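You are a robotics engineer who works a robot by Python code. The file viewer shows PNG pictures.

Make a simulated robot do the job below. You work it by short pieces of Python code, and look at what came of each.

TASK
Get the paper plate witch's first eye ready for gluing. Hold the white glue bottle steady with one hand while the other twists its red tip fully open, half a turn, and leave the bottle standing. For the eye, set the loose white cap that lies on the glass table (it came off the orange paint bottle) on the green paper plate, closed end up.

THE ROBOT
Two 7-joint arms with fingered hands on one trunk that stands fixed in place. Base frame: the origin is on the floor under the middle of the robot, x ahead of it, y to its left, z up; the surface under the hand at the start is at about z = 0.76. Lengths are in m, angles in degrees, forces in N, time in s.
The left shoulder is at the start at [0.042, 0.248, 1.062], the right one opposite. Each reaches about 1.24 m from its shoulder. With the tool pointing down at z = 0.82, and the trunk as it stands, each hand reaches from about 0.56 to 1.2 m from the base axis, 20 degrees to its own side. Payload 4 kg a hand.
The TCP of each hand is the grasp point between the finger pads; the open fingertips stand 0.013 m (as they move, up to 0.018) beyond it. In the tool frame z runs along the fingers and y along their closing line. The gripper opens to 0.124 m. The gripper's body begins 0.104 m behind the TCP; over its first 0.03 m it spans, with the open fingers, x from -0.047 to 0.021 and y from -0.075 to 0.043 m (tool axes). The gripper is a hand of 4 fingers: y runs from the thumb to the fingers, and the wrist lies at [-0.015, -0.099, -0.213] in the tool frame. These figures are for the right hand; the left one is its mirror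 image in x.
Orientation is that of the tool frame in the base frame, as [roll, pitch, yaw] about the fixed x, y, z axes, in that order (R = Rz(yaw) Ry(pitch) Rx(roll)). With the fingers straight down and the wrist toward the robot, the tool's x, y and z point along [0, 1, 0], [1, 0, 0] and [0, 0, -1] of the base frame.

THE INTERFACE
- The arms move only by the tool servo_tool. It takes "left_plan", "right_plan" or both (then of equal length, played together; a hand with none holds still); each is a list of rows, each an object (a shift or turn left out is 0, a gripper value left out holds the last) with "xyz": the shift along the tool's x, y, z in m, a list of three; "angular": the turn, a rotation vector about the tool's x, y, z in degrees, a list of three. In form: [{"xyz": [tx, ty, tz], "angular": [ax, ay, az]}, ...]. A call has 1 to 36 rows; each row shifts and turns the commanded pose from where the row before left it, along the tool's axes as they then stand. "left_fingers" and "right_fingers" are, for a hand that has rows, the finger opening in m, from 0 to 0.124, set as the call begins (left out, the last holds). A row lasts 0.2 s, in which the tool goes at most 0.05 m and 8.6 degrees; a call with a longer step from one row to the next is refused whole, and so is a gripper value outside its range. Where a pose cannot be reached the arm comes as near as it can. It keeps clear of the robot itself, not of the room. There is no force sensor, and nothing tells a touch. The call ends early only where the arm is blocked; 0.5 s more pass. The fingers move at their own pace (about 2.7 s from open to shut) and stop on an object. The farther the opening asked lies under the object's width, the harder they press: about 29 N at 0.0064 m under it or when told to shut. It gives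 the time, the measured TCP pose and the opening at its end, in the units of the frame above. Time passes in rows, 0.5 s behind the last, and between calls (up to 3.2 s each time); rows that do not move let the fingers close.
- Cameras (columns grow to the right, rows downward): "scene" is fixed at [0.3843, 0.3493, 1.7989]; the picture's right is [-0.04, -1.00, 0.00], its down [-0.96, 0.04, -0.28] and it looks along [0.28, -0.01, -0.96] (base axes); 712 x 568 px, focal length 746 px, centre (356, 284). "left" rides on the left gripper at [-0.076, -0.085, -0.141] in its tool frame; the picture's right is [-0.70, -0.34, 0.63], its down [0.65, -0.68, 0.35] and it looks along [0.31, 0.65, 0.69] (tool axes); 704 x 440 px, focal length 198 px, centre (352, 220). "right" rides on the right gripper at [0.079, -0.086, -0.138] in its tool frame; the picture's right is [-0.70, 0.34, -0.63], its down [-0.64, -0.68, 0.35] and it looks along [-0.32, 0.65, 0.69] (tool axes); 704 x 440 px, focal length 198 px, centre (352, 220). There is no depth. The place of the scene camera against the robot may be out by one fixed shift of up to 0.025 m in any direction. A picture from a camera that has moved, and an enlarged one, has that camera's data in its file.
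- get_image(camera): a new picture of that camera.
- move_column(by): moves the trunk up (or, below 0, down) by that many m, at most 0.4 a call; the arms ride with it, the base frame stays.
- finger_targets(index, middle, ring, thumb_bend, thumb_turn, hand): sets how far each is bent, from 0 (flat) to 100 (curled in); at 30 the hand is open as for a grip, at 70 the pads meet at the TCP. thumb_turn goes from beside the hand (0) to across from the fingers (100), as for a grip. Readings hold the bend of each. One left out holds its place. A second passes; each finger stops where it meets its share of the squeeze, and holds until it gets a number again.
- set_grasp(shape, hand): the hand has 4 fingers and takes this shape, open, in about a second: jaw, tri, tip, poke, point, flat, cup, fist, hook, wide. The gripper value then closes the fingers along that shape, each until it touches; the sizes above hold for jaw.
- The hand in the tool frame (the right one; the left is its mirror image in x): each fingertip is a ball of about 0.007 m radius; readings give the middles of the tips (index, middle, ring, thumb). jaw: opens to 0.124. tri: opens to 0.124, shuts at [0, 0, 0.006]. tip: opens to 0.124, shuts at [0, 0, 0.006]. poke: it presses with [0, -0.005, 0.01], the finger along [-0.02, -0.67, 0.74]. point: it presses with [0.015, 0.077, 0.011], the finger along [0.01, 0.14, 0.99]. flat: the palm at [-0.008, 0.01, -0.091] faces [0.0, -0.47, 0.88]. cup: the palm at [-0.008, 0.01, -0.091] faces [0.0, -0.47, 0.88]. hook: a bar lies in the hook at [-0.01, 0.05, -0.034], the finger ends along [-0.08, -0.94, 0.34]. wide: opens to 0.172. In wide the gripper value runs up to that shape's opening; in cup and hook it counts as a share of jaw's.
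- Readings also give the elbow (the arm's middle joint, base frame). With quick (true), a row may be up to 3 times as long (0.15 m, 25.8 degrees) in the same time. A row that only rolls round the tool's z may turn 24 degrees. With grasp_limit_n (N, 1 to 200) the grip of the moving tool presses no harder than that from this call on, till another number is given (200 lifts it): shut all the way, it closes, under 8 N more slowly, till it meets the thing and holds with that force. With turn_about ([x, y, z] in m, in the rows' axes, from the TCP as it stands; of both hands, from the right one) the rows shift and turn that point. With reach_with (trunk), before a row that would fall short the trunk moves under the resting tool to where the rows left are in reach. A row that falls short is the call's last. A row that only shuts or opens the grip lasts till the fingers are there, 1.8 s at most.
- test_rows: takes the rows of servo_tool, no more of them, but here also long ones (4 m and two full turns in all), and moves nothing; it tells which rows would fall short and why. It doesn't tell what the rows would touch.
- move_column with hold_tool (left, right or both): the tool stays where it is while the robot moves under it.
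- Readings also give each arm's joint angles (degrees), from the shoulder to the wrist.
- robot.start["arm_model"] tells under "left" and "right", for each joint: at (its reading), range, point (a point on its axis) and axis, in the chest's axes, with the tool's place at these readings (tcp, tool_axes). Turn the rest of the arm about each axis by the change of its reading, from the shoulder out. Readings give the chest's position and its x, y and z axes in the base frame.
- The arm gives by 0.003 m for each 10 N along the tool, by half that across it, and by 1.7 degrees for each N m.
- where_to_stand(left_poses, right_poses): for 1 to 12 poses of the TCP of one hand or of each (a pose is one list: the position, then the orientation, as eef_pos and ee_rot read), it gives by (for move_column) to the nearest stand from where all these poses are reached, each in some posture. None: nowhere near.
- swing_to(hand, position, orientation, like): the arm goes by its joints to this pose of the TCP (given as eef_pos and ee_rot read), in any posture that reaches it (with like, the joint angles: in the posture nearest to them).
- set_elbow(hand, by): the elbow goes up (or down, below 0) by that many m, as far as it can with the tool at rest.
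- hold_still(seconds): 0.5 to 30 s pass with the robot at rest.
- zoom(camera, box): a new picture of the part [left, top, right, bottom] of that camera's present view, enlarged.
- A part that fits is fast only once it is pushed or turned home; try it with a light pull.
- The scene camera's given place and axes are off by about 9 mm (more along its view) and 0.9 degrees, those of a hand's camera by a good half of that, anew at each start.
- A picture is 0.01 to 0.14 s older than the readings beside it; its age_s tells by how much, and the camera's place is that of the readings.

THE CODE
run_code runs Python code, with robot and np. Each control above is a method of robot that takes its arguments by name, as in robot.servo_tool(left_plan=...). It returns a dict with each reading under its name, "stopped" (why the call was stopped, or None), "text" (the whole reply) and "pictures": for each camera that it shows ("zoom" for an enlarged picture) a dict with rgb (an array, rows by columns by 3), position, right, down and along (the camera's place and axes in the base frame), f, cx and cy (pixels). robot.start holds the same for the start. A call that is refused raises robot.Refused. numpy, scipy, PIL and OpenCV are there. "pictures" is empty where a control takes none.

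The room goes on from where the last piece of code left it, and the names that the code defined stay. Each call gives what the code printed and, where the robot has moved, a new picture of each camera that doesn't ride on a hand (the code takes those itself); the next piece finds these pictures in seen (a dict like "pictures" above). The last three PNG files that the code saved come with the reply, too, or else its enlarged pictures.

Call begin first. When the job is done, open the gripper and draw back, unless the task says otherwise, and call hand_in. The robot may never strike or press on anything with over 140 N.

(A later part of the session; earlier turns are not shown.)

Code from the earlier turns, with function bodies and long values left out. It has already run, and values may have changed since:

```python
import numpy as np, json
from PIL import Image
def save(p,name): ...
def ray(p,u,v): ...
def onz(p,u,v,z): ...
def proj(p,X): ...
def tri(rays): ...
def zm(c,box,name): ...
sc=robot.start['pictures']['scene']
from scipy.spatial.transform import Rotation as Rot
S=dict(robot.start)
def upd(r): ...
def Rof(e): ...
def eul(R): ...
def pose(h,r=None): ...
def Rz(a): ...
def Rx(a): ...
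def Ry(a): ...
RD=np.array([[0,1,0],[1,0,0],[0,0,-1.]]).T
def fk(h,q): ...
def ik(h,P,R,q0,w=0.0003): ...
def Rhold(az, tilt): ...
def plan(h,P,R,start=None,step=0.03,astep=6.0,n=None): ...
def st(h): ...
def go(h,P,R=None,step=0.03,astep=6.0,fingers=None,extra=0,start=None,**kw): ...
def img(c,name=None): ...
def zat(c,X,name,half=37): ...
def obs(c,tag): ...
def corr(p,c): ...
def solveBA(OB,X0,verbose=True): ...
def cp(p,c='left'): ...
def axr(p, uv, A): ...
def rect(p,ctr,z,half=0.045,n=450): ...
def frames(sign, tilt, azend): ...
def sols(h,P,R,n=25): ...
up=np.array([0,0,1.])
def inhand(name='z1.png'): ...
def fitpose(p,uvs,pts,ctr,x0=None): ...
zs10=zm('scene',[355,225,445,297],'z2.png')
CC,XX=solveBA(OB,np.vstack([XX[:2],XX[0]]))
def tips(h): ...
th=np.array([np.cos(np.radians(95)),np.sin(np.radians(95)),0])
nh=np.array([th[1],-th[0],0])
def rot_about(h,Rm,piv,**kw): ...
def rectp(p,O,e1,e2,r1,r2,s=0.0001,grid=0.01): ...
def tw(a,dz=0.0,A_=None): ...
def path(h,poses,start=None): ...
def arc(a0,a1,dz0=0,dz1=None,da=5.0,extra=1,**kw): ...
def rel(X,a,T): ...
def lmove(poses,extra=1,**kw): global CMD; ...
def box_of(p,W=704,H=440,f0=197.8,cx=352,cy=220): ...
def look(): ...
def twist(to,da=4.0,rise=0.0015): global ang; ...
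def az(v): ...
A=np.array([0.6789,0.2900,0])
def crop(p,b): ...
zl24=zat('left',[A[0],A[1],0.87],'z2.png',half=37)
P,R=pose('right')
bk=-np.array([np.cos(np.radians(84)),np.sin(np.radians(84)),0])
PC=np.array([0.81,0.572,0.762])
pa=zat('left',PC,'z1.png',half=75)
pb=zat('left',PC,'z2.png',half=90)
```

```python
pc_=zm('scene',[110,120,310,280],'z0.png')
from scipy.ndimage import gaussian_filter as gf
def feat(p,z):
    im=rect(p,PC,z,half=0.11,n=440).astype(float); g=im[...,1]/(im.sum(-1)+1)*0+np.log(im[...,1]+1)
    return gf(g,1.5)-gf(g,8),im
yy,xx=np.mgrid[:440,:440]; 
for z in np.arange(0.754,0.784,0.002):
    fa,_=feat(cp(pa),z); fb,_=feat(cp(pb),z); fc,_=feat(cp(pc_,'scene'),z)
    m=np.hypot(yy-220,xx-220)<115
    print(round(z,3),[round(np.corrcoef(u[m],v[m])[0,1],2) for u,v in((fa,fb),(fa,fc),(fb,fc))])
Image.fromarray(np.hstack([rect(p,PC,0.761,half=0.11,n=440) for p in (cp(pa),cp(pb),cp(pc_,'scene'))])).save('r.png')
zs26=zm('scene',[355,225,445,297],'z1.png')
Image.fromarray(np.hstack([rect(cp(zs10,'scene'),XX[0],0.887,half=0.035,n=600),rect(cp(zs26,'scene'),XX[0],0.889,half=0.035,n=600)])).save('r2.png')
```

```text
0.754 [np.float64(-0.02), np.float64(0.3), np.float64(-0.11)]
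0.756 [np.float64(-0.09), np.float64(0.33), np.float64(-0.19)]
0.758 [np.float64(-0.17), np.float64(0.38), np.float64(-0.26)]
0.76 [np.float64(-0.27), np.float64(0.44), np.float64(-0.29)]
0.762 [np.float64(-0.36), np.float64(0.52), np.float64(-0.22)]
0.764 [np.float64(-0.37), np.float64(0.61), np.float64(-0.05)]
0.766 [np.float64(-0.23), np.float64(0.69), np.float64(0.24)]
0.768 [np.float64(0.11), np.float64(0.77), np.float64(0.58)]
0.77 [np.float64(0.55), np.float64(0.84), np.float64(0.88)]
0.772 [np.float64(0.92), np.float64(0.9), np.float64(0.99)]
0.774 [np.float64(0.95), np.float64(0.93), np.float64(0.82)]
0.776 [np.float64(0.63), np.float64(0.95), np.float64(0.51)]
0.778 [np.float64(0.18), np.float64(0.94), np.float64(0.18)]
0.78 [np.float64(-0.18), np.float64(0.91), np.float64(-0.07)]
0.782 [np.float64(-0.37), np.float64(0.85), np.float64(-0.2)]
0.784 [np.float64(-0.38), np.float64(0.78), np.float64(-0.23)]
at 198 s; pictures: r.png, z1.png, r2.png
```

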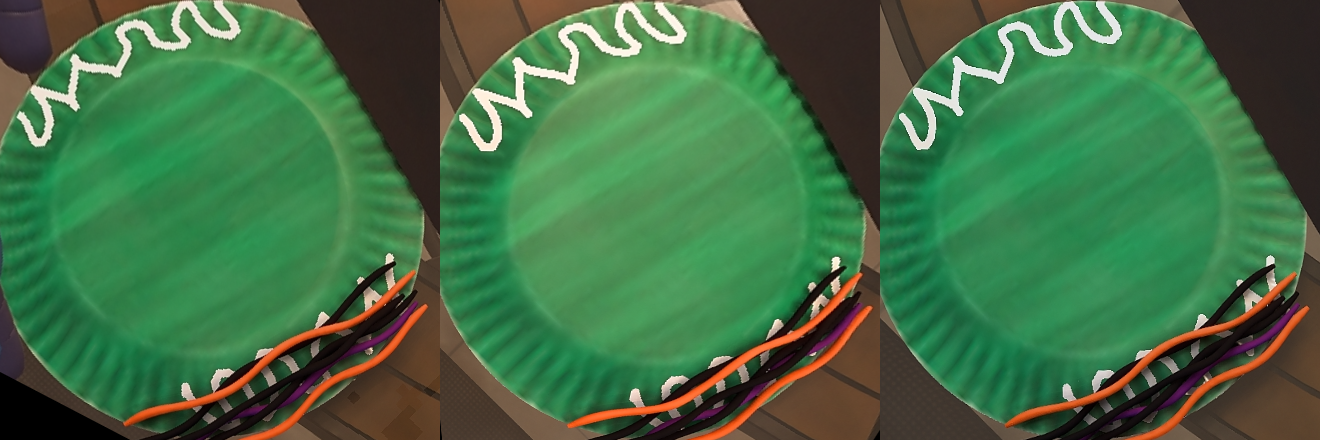

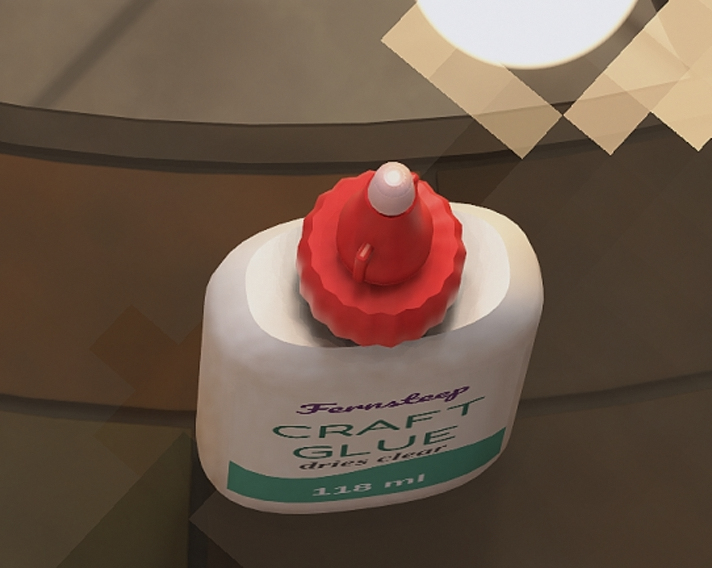

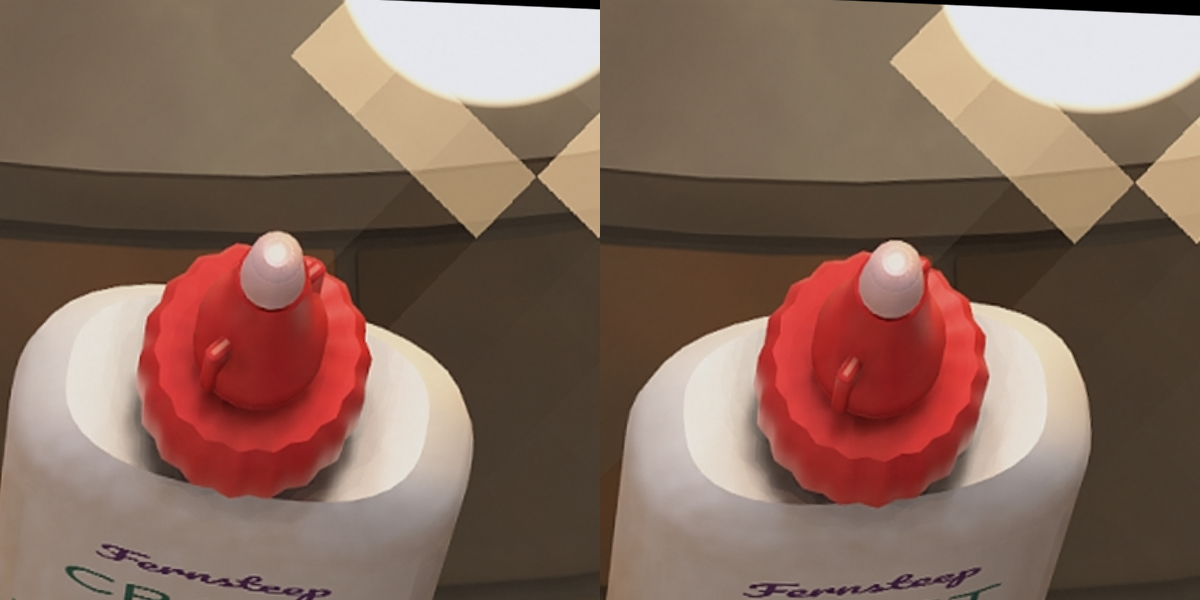

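```python
CAP=np.array([0.6233,0.4098,0.7824])
RC=Rz(0)@Ry(-5)@RD
# thumb tip centre at z 0.771; cap centre at tool y = +0.003 in the plane of the tips
thumb=np.array([0,-0.0225,0.007]); 
PCap=np.array([CAP[0],CAP[1],0])-RC@np.array([0,0.003,0.006])*[1,1,0]; PCap[2]=0.771-(RC@thumb)[2]; print(PCap)
PL=np.array([0.812,0.574,0])+np.array([0.028,-0.008,0])
PPl=PCap+(PL-[CAP[0],CAP[1],0])+[0,0,0.013]
rows=plan('left',PCap+0.08*up,RC,n=8)+plan('left',PCap,RC,start=(PCap+0.08*up,RC),n=3)+plan('left',PCap+0.08*up,RC,start=(PCap,RC),n=3)+plan('left',PPl+0.06*up,RC,start=(PCap+0.08*up,RC),n=6)+plan('left',PPl,RC,start=(PPl+0.06*up,RC),n=3)
print(robot.test_rows(left_plan=rows)['text'])
r=go('left',PCap+0.09*up,RC,extra=1,grasp_limit_n=7)
e=pose('left')[0]-(PCap+0.09*up); CMD=[PCap+0.09*up+0.5*e,pose('left')[1]]
r=lmove([(PCap+(0.09-0.01*i)*up,RC) for i in range(1,7)],left_fingers=0.06)
zc1=zat('left',CAP,'z1.png',half=45); zc2=zat('right',CAP+0.01*up,'z2.png',half=37)
print(proj(cp(zc1),CAP),proj(cp(zc2,'right'),CAP))
```

```text
[0.61978848 0.4098     0.77993437]
every row is in reach
left fingertips at the last pose, as now bent (base frame): [[0.875, 0.558, 0.793], [0.875, 0.575, 0.793], [0.822, 0.59, 0.86], [0.8, 0.566, 0.785]]
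left [0.6196, 0.4084, 0.8705] [174.9, 0.5, 89.9] open 0.0595 q [-28.9, 102.4, 37.3, 130.4, 60.0, -56.5, 61.0] elb [0.1528, 0.7503, 1.1393]
err mm [1.3 0.6 1.1] deg [0.3 0.2 0. ] open 0.0595 q [-35.3, 104.2, 33.7, 129.9, 50.4, -51.9, 67.5] | R [0.6202, 0.1003, 0.92] 0.109
[328.88053384 213.35624019] [346.74944922 255.88088299]
at 203 s; pictures: scene, z1.png, z2.png
```

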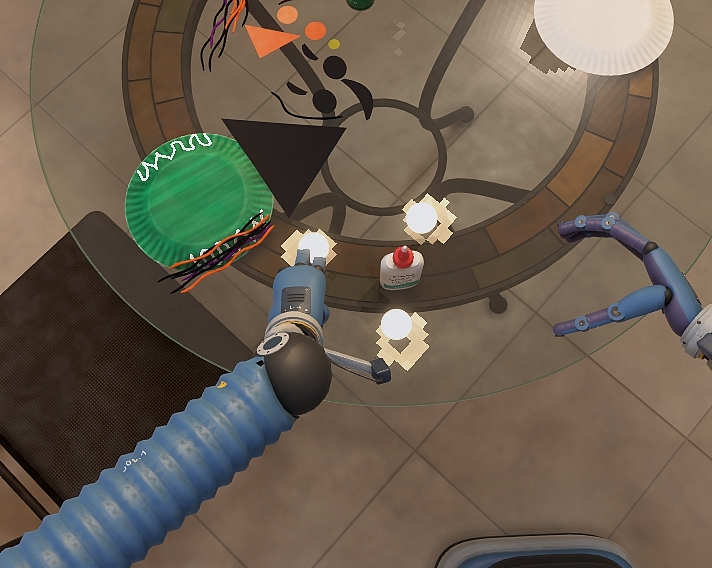

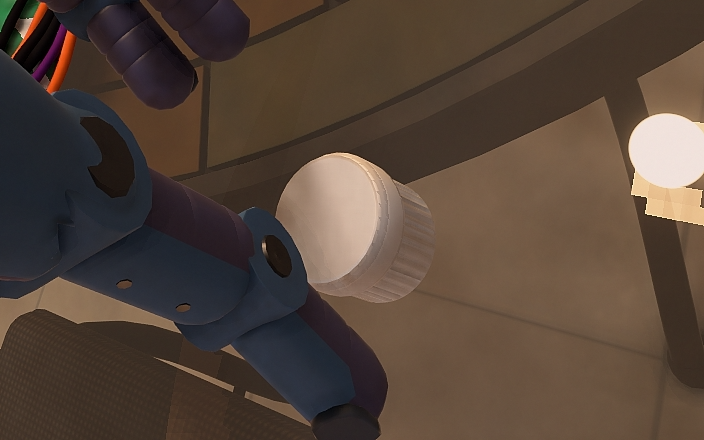

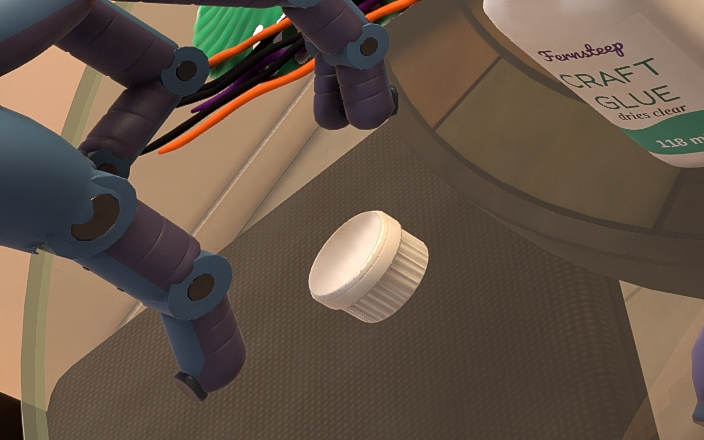

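```python
CMD[0]=CMD[0]+np.array([0.0006,0.0003,0.0005])
r=lmove([(PCap+(0.0305-0.005*i)*up,RC) for i in range(1,7)],extra=2)
zc3=zat('right',CAP,'z0.png',half=37)
r=upd(robot.servo_tool(left_plan=[{},{}],left_fingers=0.042))
r=upd(robot.servo_tool(left_plan=[{}]*8,left_fingers=0.0,grasp_limit_n=7)); print(S['left_opening'],S['left_fingertips'])
zc4=zat('left',CAP,'z1.png',half=45); zc5=zat('right',CAP,'z2.png',half=37); BC=box_of(zc4)
```

```text
err mm [-0.9 -0.6 -0.6] deg [0.3 0.2 0. ] open 0.0595 q [-38.4, 104.9, 32.8, 129.5, 46.0, -50.0, 70.9] | R [0.6201, 0.1002, 0.9201] 0.109
0.0228 [[-0.0079, 0.0195, 0.0042], [0.0091, 0.0186, 0.0047], [0.0236, -0.006, -0.0803], [-0.0003, -0.0167, 0.0077]]
at 208 s; pictures: scene, z0.png, z1.png, z2.png
```

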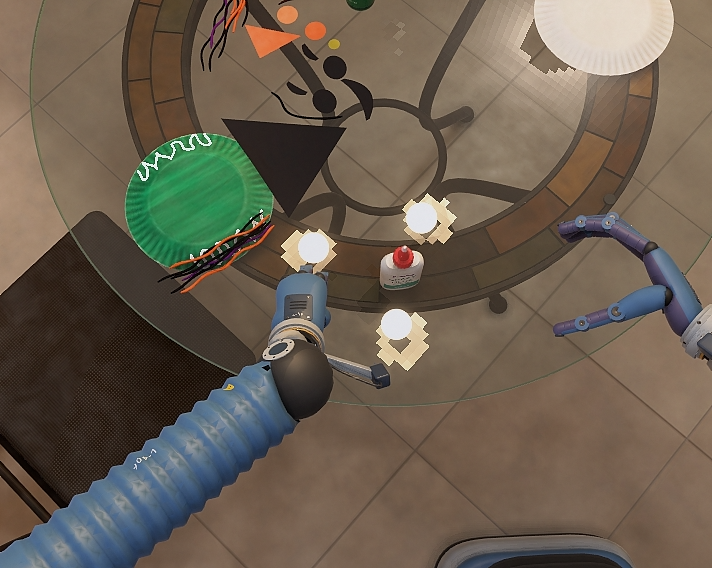

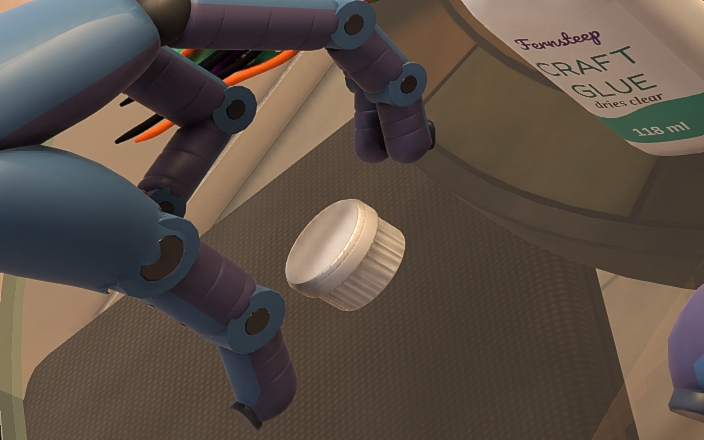

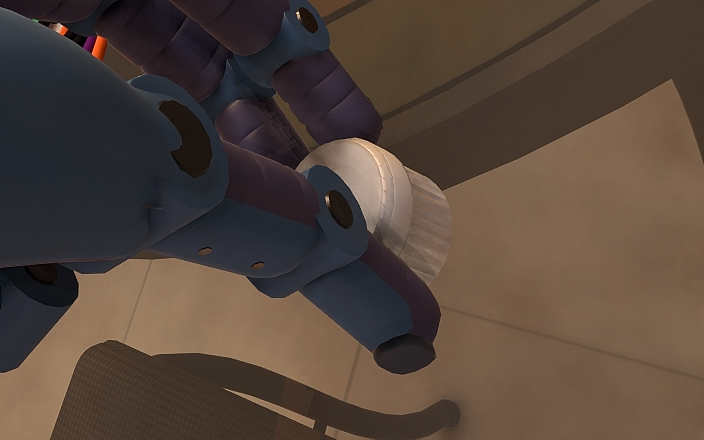

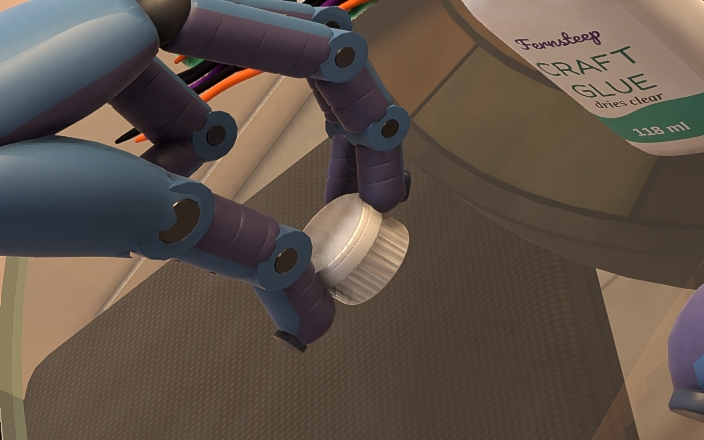

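```python
Pgrip=CMD[0].copy()
r=lmove([(Pgrip+0.005*i*up,RC) for i in range(1,5)],extra=2)
zc6=zm('left',BC,'z1.png'); zc7=zat('right',CAP+0.02*up,'z2.png',half=37)
```

```text
err mm [ 0.2  0.2 -0. ] deg [0.3 0.2 0. ] open 0.0228 q [-35.8, 104.3, 32.9, 130.0, 48.8, -51.2, 68.8] | R [0.6201, 0.1002, 0.92] 0.109
at 210 s; pictures: scene, z1.png, z2.png
```

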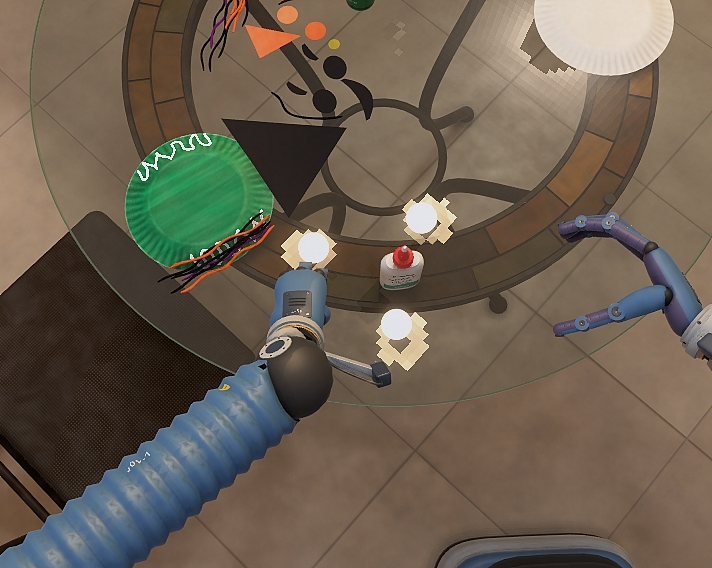

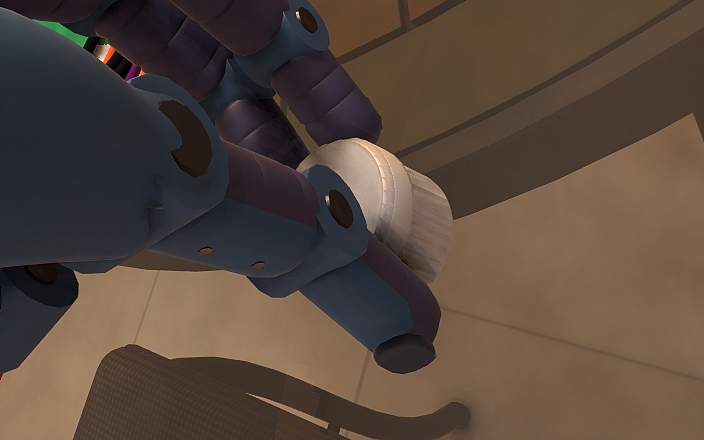

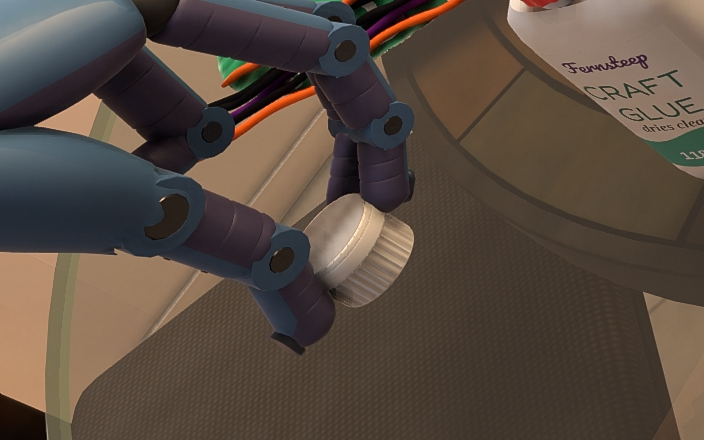

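```python
def lline(P,step=0.02,extra=1,**kw):
    p0=CMD[0].copy(); n=max(1,int(np.ceil(np.linalg.norm(P-p0)/step)))
    return lmove([(p0+(P-p0)*(i+1)/n,RC) for i in range(n)],extra=extra,**kw)
PPl=Pgrip+(PL-[CAP[0],CAP[1],0])+[0,0,0.013]; print(PPl)
r=lline(Pgrip+0.08*up,0.015)
r=lline(PPl+0.06*up,0.02)
r=lline(PPl+0.005*up,0.008,extra=2)
zc8=zm('left',BC,'z1.png'); zc9=zat('right',PL+0.785*up,'z2.png',half=37); pl=img('left')
```

```text
[0.83648848 0.566      0.79343437]
err mm [ 0.5  0.7 -0.8] deg [0.3 0.2 0. ] open 0.0228 q [-28.8, 103.6, 34.3, 130.3, 57.7, -55.1, 62.8] | R [0.6201, 0.1003, 0.92] 0.109
err mm [-0.2  0.4  3. ] deg [0.3 0.2 0. ] open 0.0223 q [-42.5, 118.2, 36.9, 91.8, 84.0, -34.0, 33.8] | R [0.6198, 0.1002, 0.9203] 0.109
err mm [0.2 1.5 1.3] deg [0.3 0.2 0. ] open 0.0216 q [-47.0, 118.5, 36.4, 91.5, 79.1, -29.8, 38.1] | R [0.62, 0.1001, 0.9202] 0.109
at 217 s; pictures: scene, z1.png, z2.png, left.png
```

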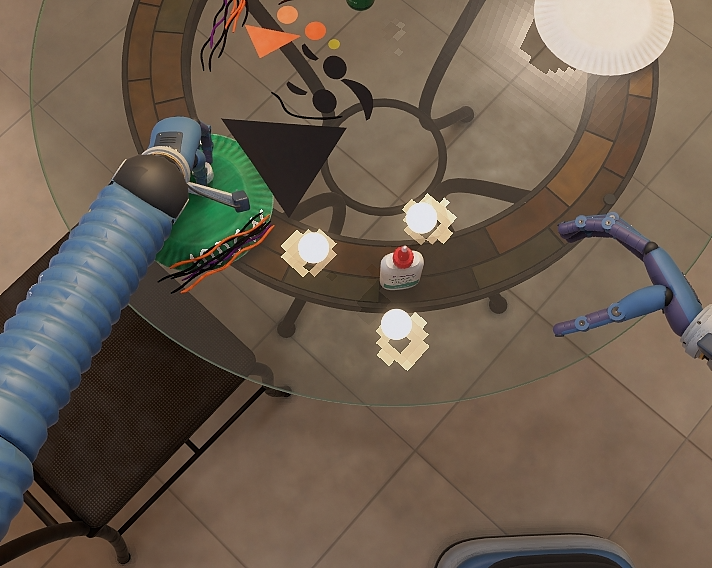

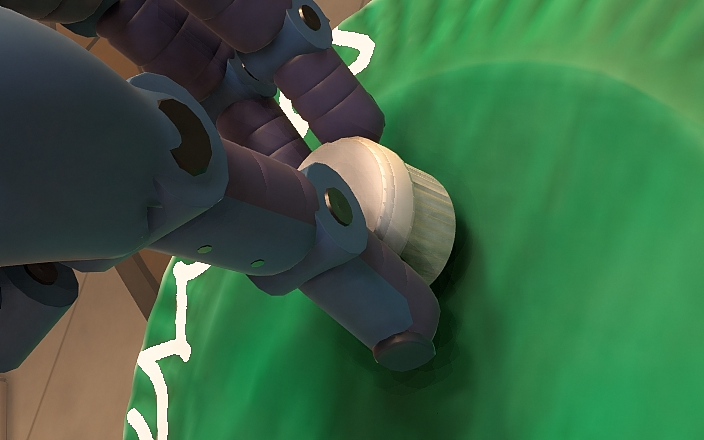

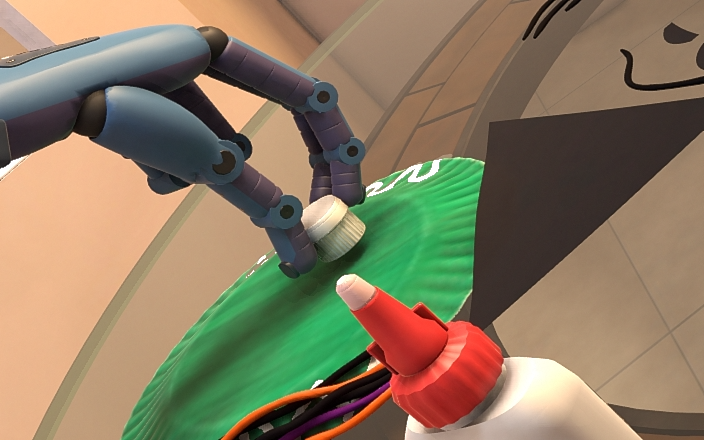

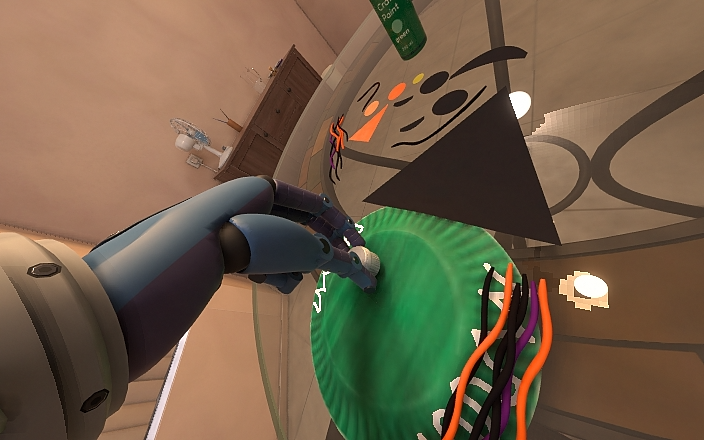

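```python
sq=[zc8]
for dz in (0.0015,0.0,-0.0012):
    r=lline(PPl+dz*up,0.0015,extra=2); sq.append(zm('left',BC,'z1.png'))
zc9=zat('right',PL+0.785*up,'z2.png',half=37)
Image.fromarray(np.hstack([crop(s,(280,90,540,400)) for s in sq])).save('r.png')
```

```text
err mm [0.2 1.7 1.4] deg [0.3 0.2 0. ] open 0.0216 q [-47.2, 118.6, 36.3, 91.4, 78.9, -29.6, 38.4] | R [0.6201, 0.1002, 0.9201] 0.109
err mm [-0.4  2.4  1.4] deg [0.3 0.2 0. ] open 0.0215 q [-47.4, 118.6, 36.3, 91.4, 78.7, -29.4, 38.6] | R [0.6201, 0.1002, 0.92] 0.109
err mm [-0.5  2.8  1.6] deg [0.3 0.2 0. ] open 0.0215 q [-47.5, 118.6, 36.3, 91.4, 78.6, -29.3, 38.7] | R [0.6201, 0.1002, 0.9201] 0.109
at 219 s; pictures: scene, z1.png, z2.png, r.png
```

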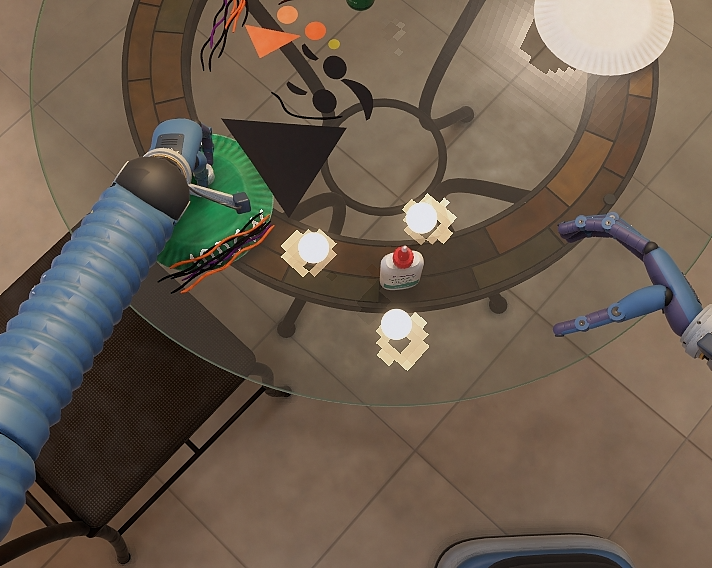

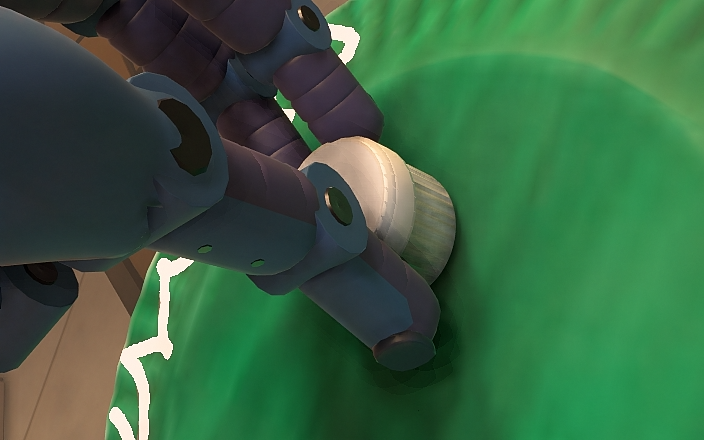

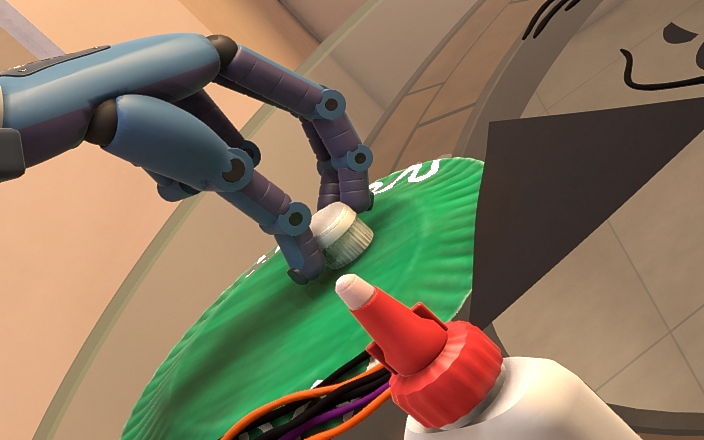

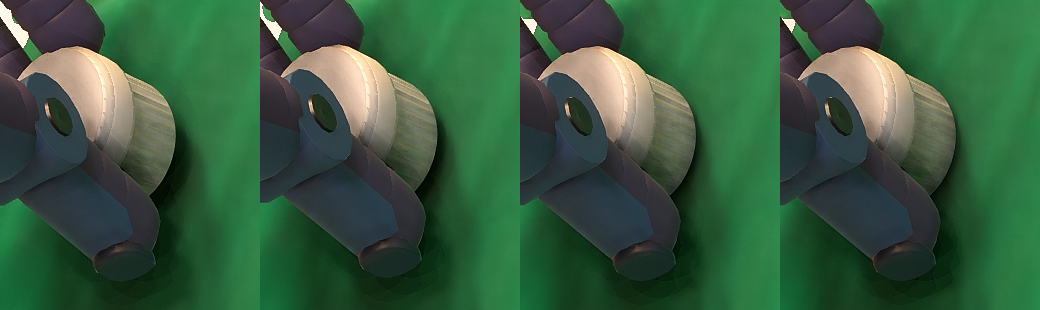

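```python
r=lline(PPl-0.0018*up,0.001,extra=2)
r=upd(robot.servo_tool(left_plan=[{},{}],left_fingers=0.034))
r=upd(robot.servo_tool(left_plan=[{},{}],left_fingers=0.055)); print(S['left_opening'])
z=zm('left',BC,'z0.png')
r=lline(PPl+0.03*up,0.006)
r=lline(PPl+0.11*up,0.02)
zc10=zat('left',PL+0.785*up,'z1.png',half=50); zc11=zat('right',PL+0.785*up,'z2.png',half=37)
```

```text
err mm [-0.4  2.7  1.8] deg [0.3 0.2 0. ] open 0.0215 q [-47.5, 118.6, 36.3, 91.4, 78.6, -29.3, 38.7] | R [0.6201, 0.1002, 0.92] 0.109
0.0542
err mm [-0.5  1.6  0.8] deg [0.3 0.1 0. ] open 0.0542 q [-44.9, 118.3, 36.5, 91.6, 81.4, -31.6, 36.0] | R [0.6201, 0.1002, 0.92] 0.109
err mm [ 1.3 -0.2 -1.2] deg [0.3 0.2 0. ] open 0.0546 q [-38.9, 118.3, 37.6, 91.5, 87.7, -37.6, 30.7] | R [0.6203, 0.1004, 0.9198] 0.109
at 226 s; pictures: scene, z0.png, z1.png, z2.png
```

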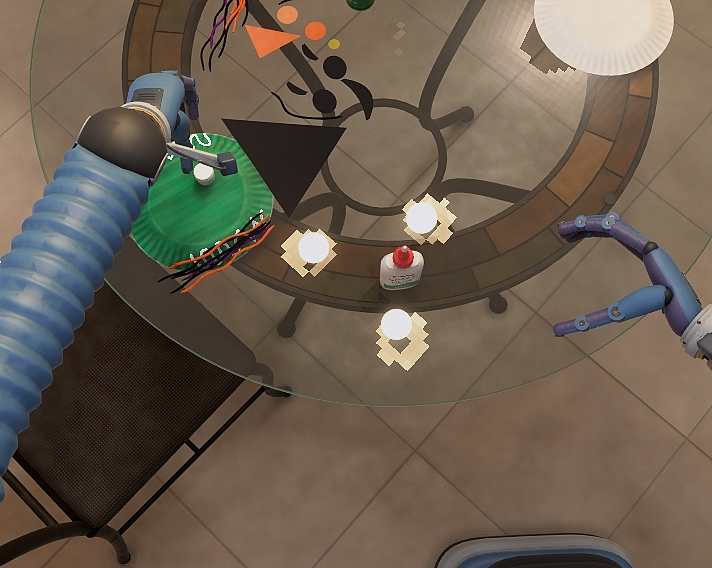

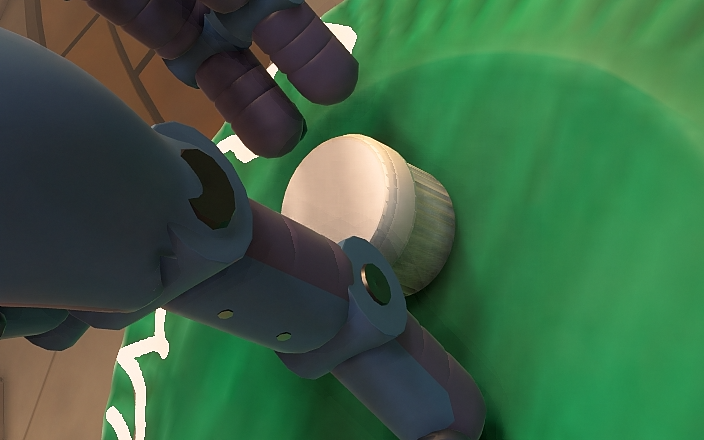

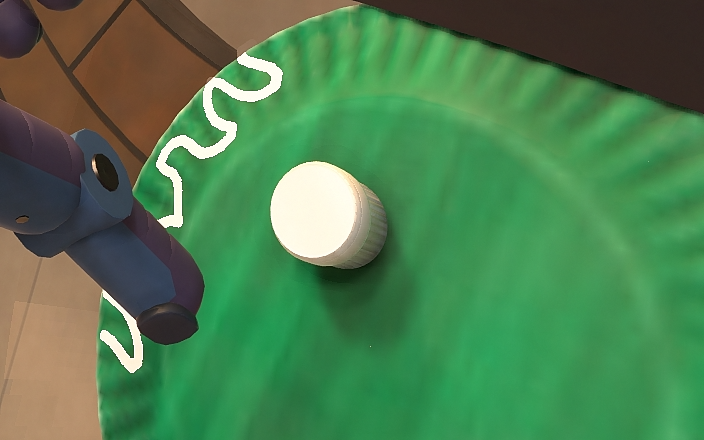

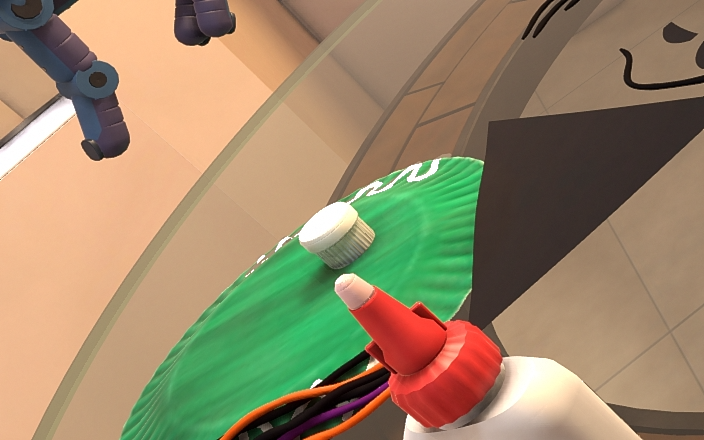

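```python
r=go('left',[0.72,0.57,1.02],RD,grasp_limit_n=200)
r=go('left',[0.52,0.56,1.10],RD)
r=upd(robot.set_grasp(shape='jaw',hand='left'))
r=go('right',[0.60,0.02,1.02],Rhold(80,22),fingers=0.124,grasp_limit_n=200)
r=upd(robot.hold_still(seconds=2)); print(S['left_opening'],S['right_opening'])
fin=img('scene','fin.png')
a=np.asarray(sc['rgb']).astype(float); b=np.asarray(fin['rgb']).astype(float)
Image.fromarray(np.clip(np.abs(a-b)*3,0,255).astype(np.uint8)).save('d.png')
z=zm('scene',[110,100,470,388],'z1.png'); z=zm('scene',[355,225,445,297],'z2.png')
```

```text
left [0.718, 0.5722, 1.0208] [179.8, 0.0, 90.1] open 0.0546 q [-21.6, 107.5, 39.0, 102.2, 90.2, -59.5, 26.8] elb [0.1554, 0.7353, 1.1983]
left [0.5218, 0.5584, 1.1009] [179.7, 0.2, 90.2] open 0.0546 q [0.4, 86.8, 44.7, 120.9, 87.2, -89.9, 28.7] elb [0.0643, 0.7677, 1.0503]
right [0.6008, 0.0215, 1.0189] [-179.6, -67.8, 79.5] open 0.1221 q [84.7, 50.7, -70.6, 137.6, 33.3, -53.2, 135.5] elb [0.3899, -0.6265, 0.987]
0.1233 0.1221
at 234 s; pictures: scene, d.png, z1.png, z2.png
```

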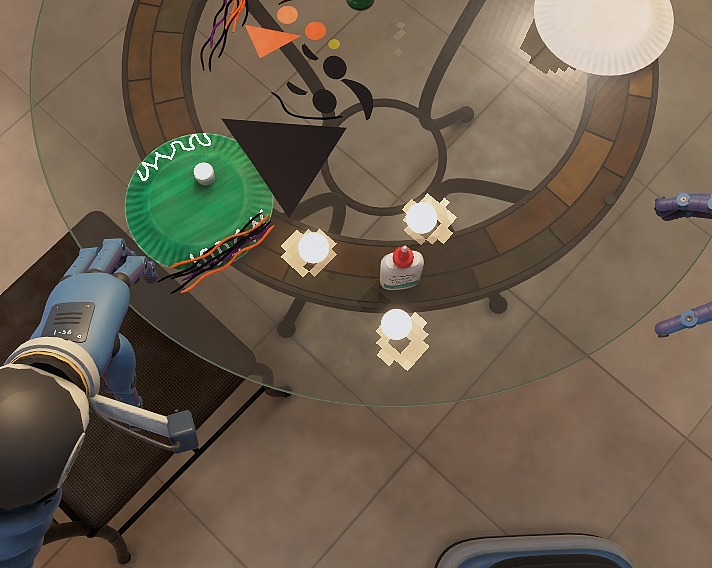

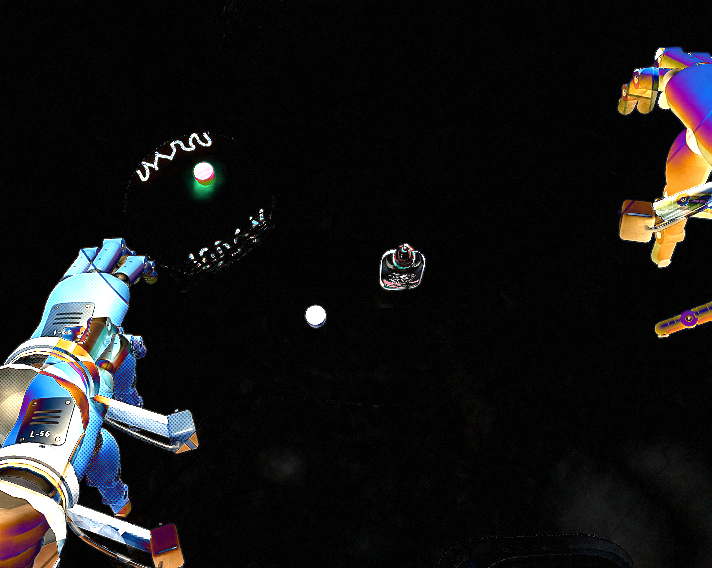

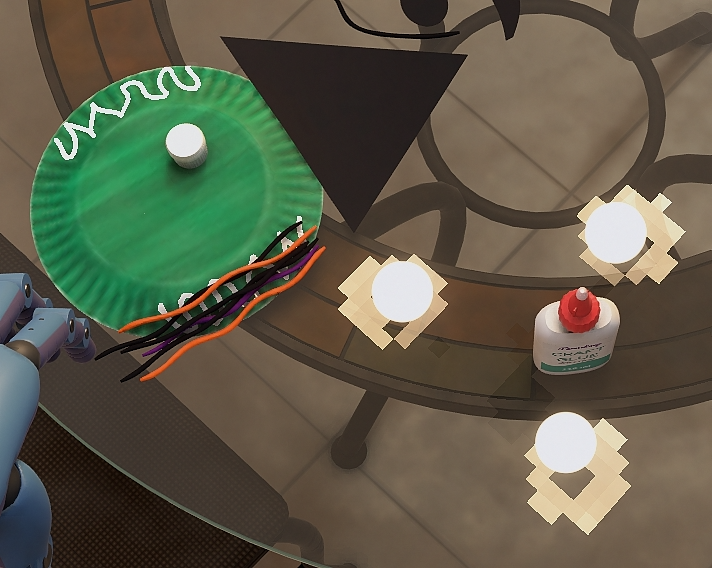

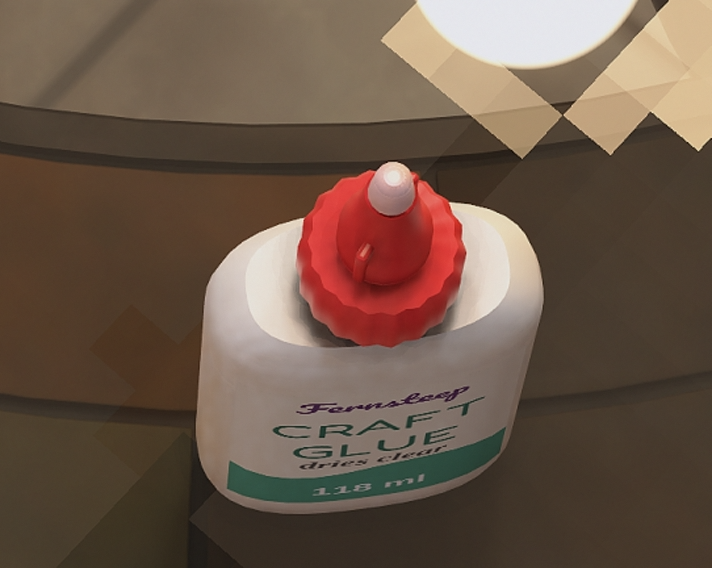

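Request:
hand_in()

```text
Handed in.
```

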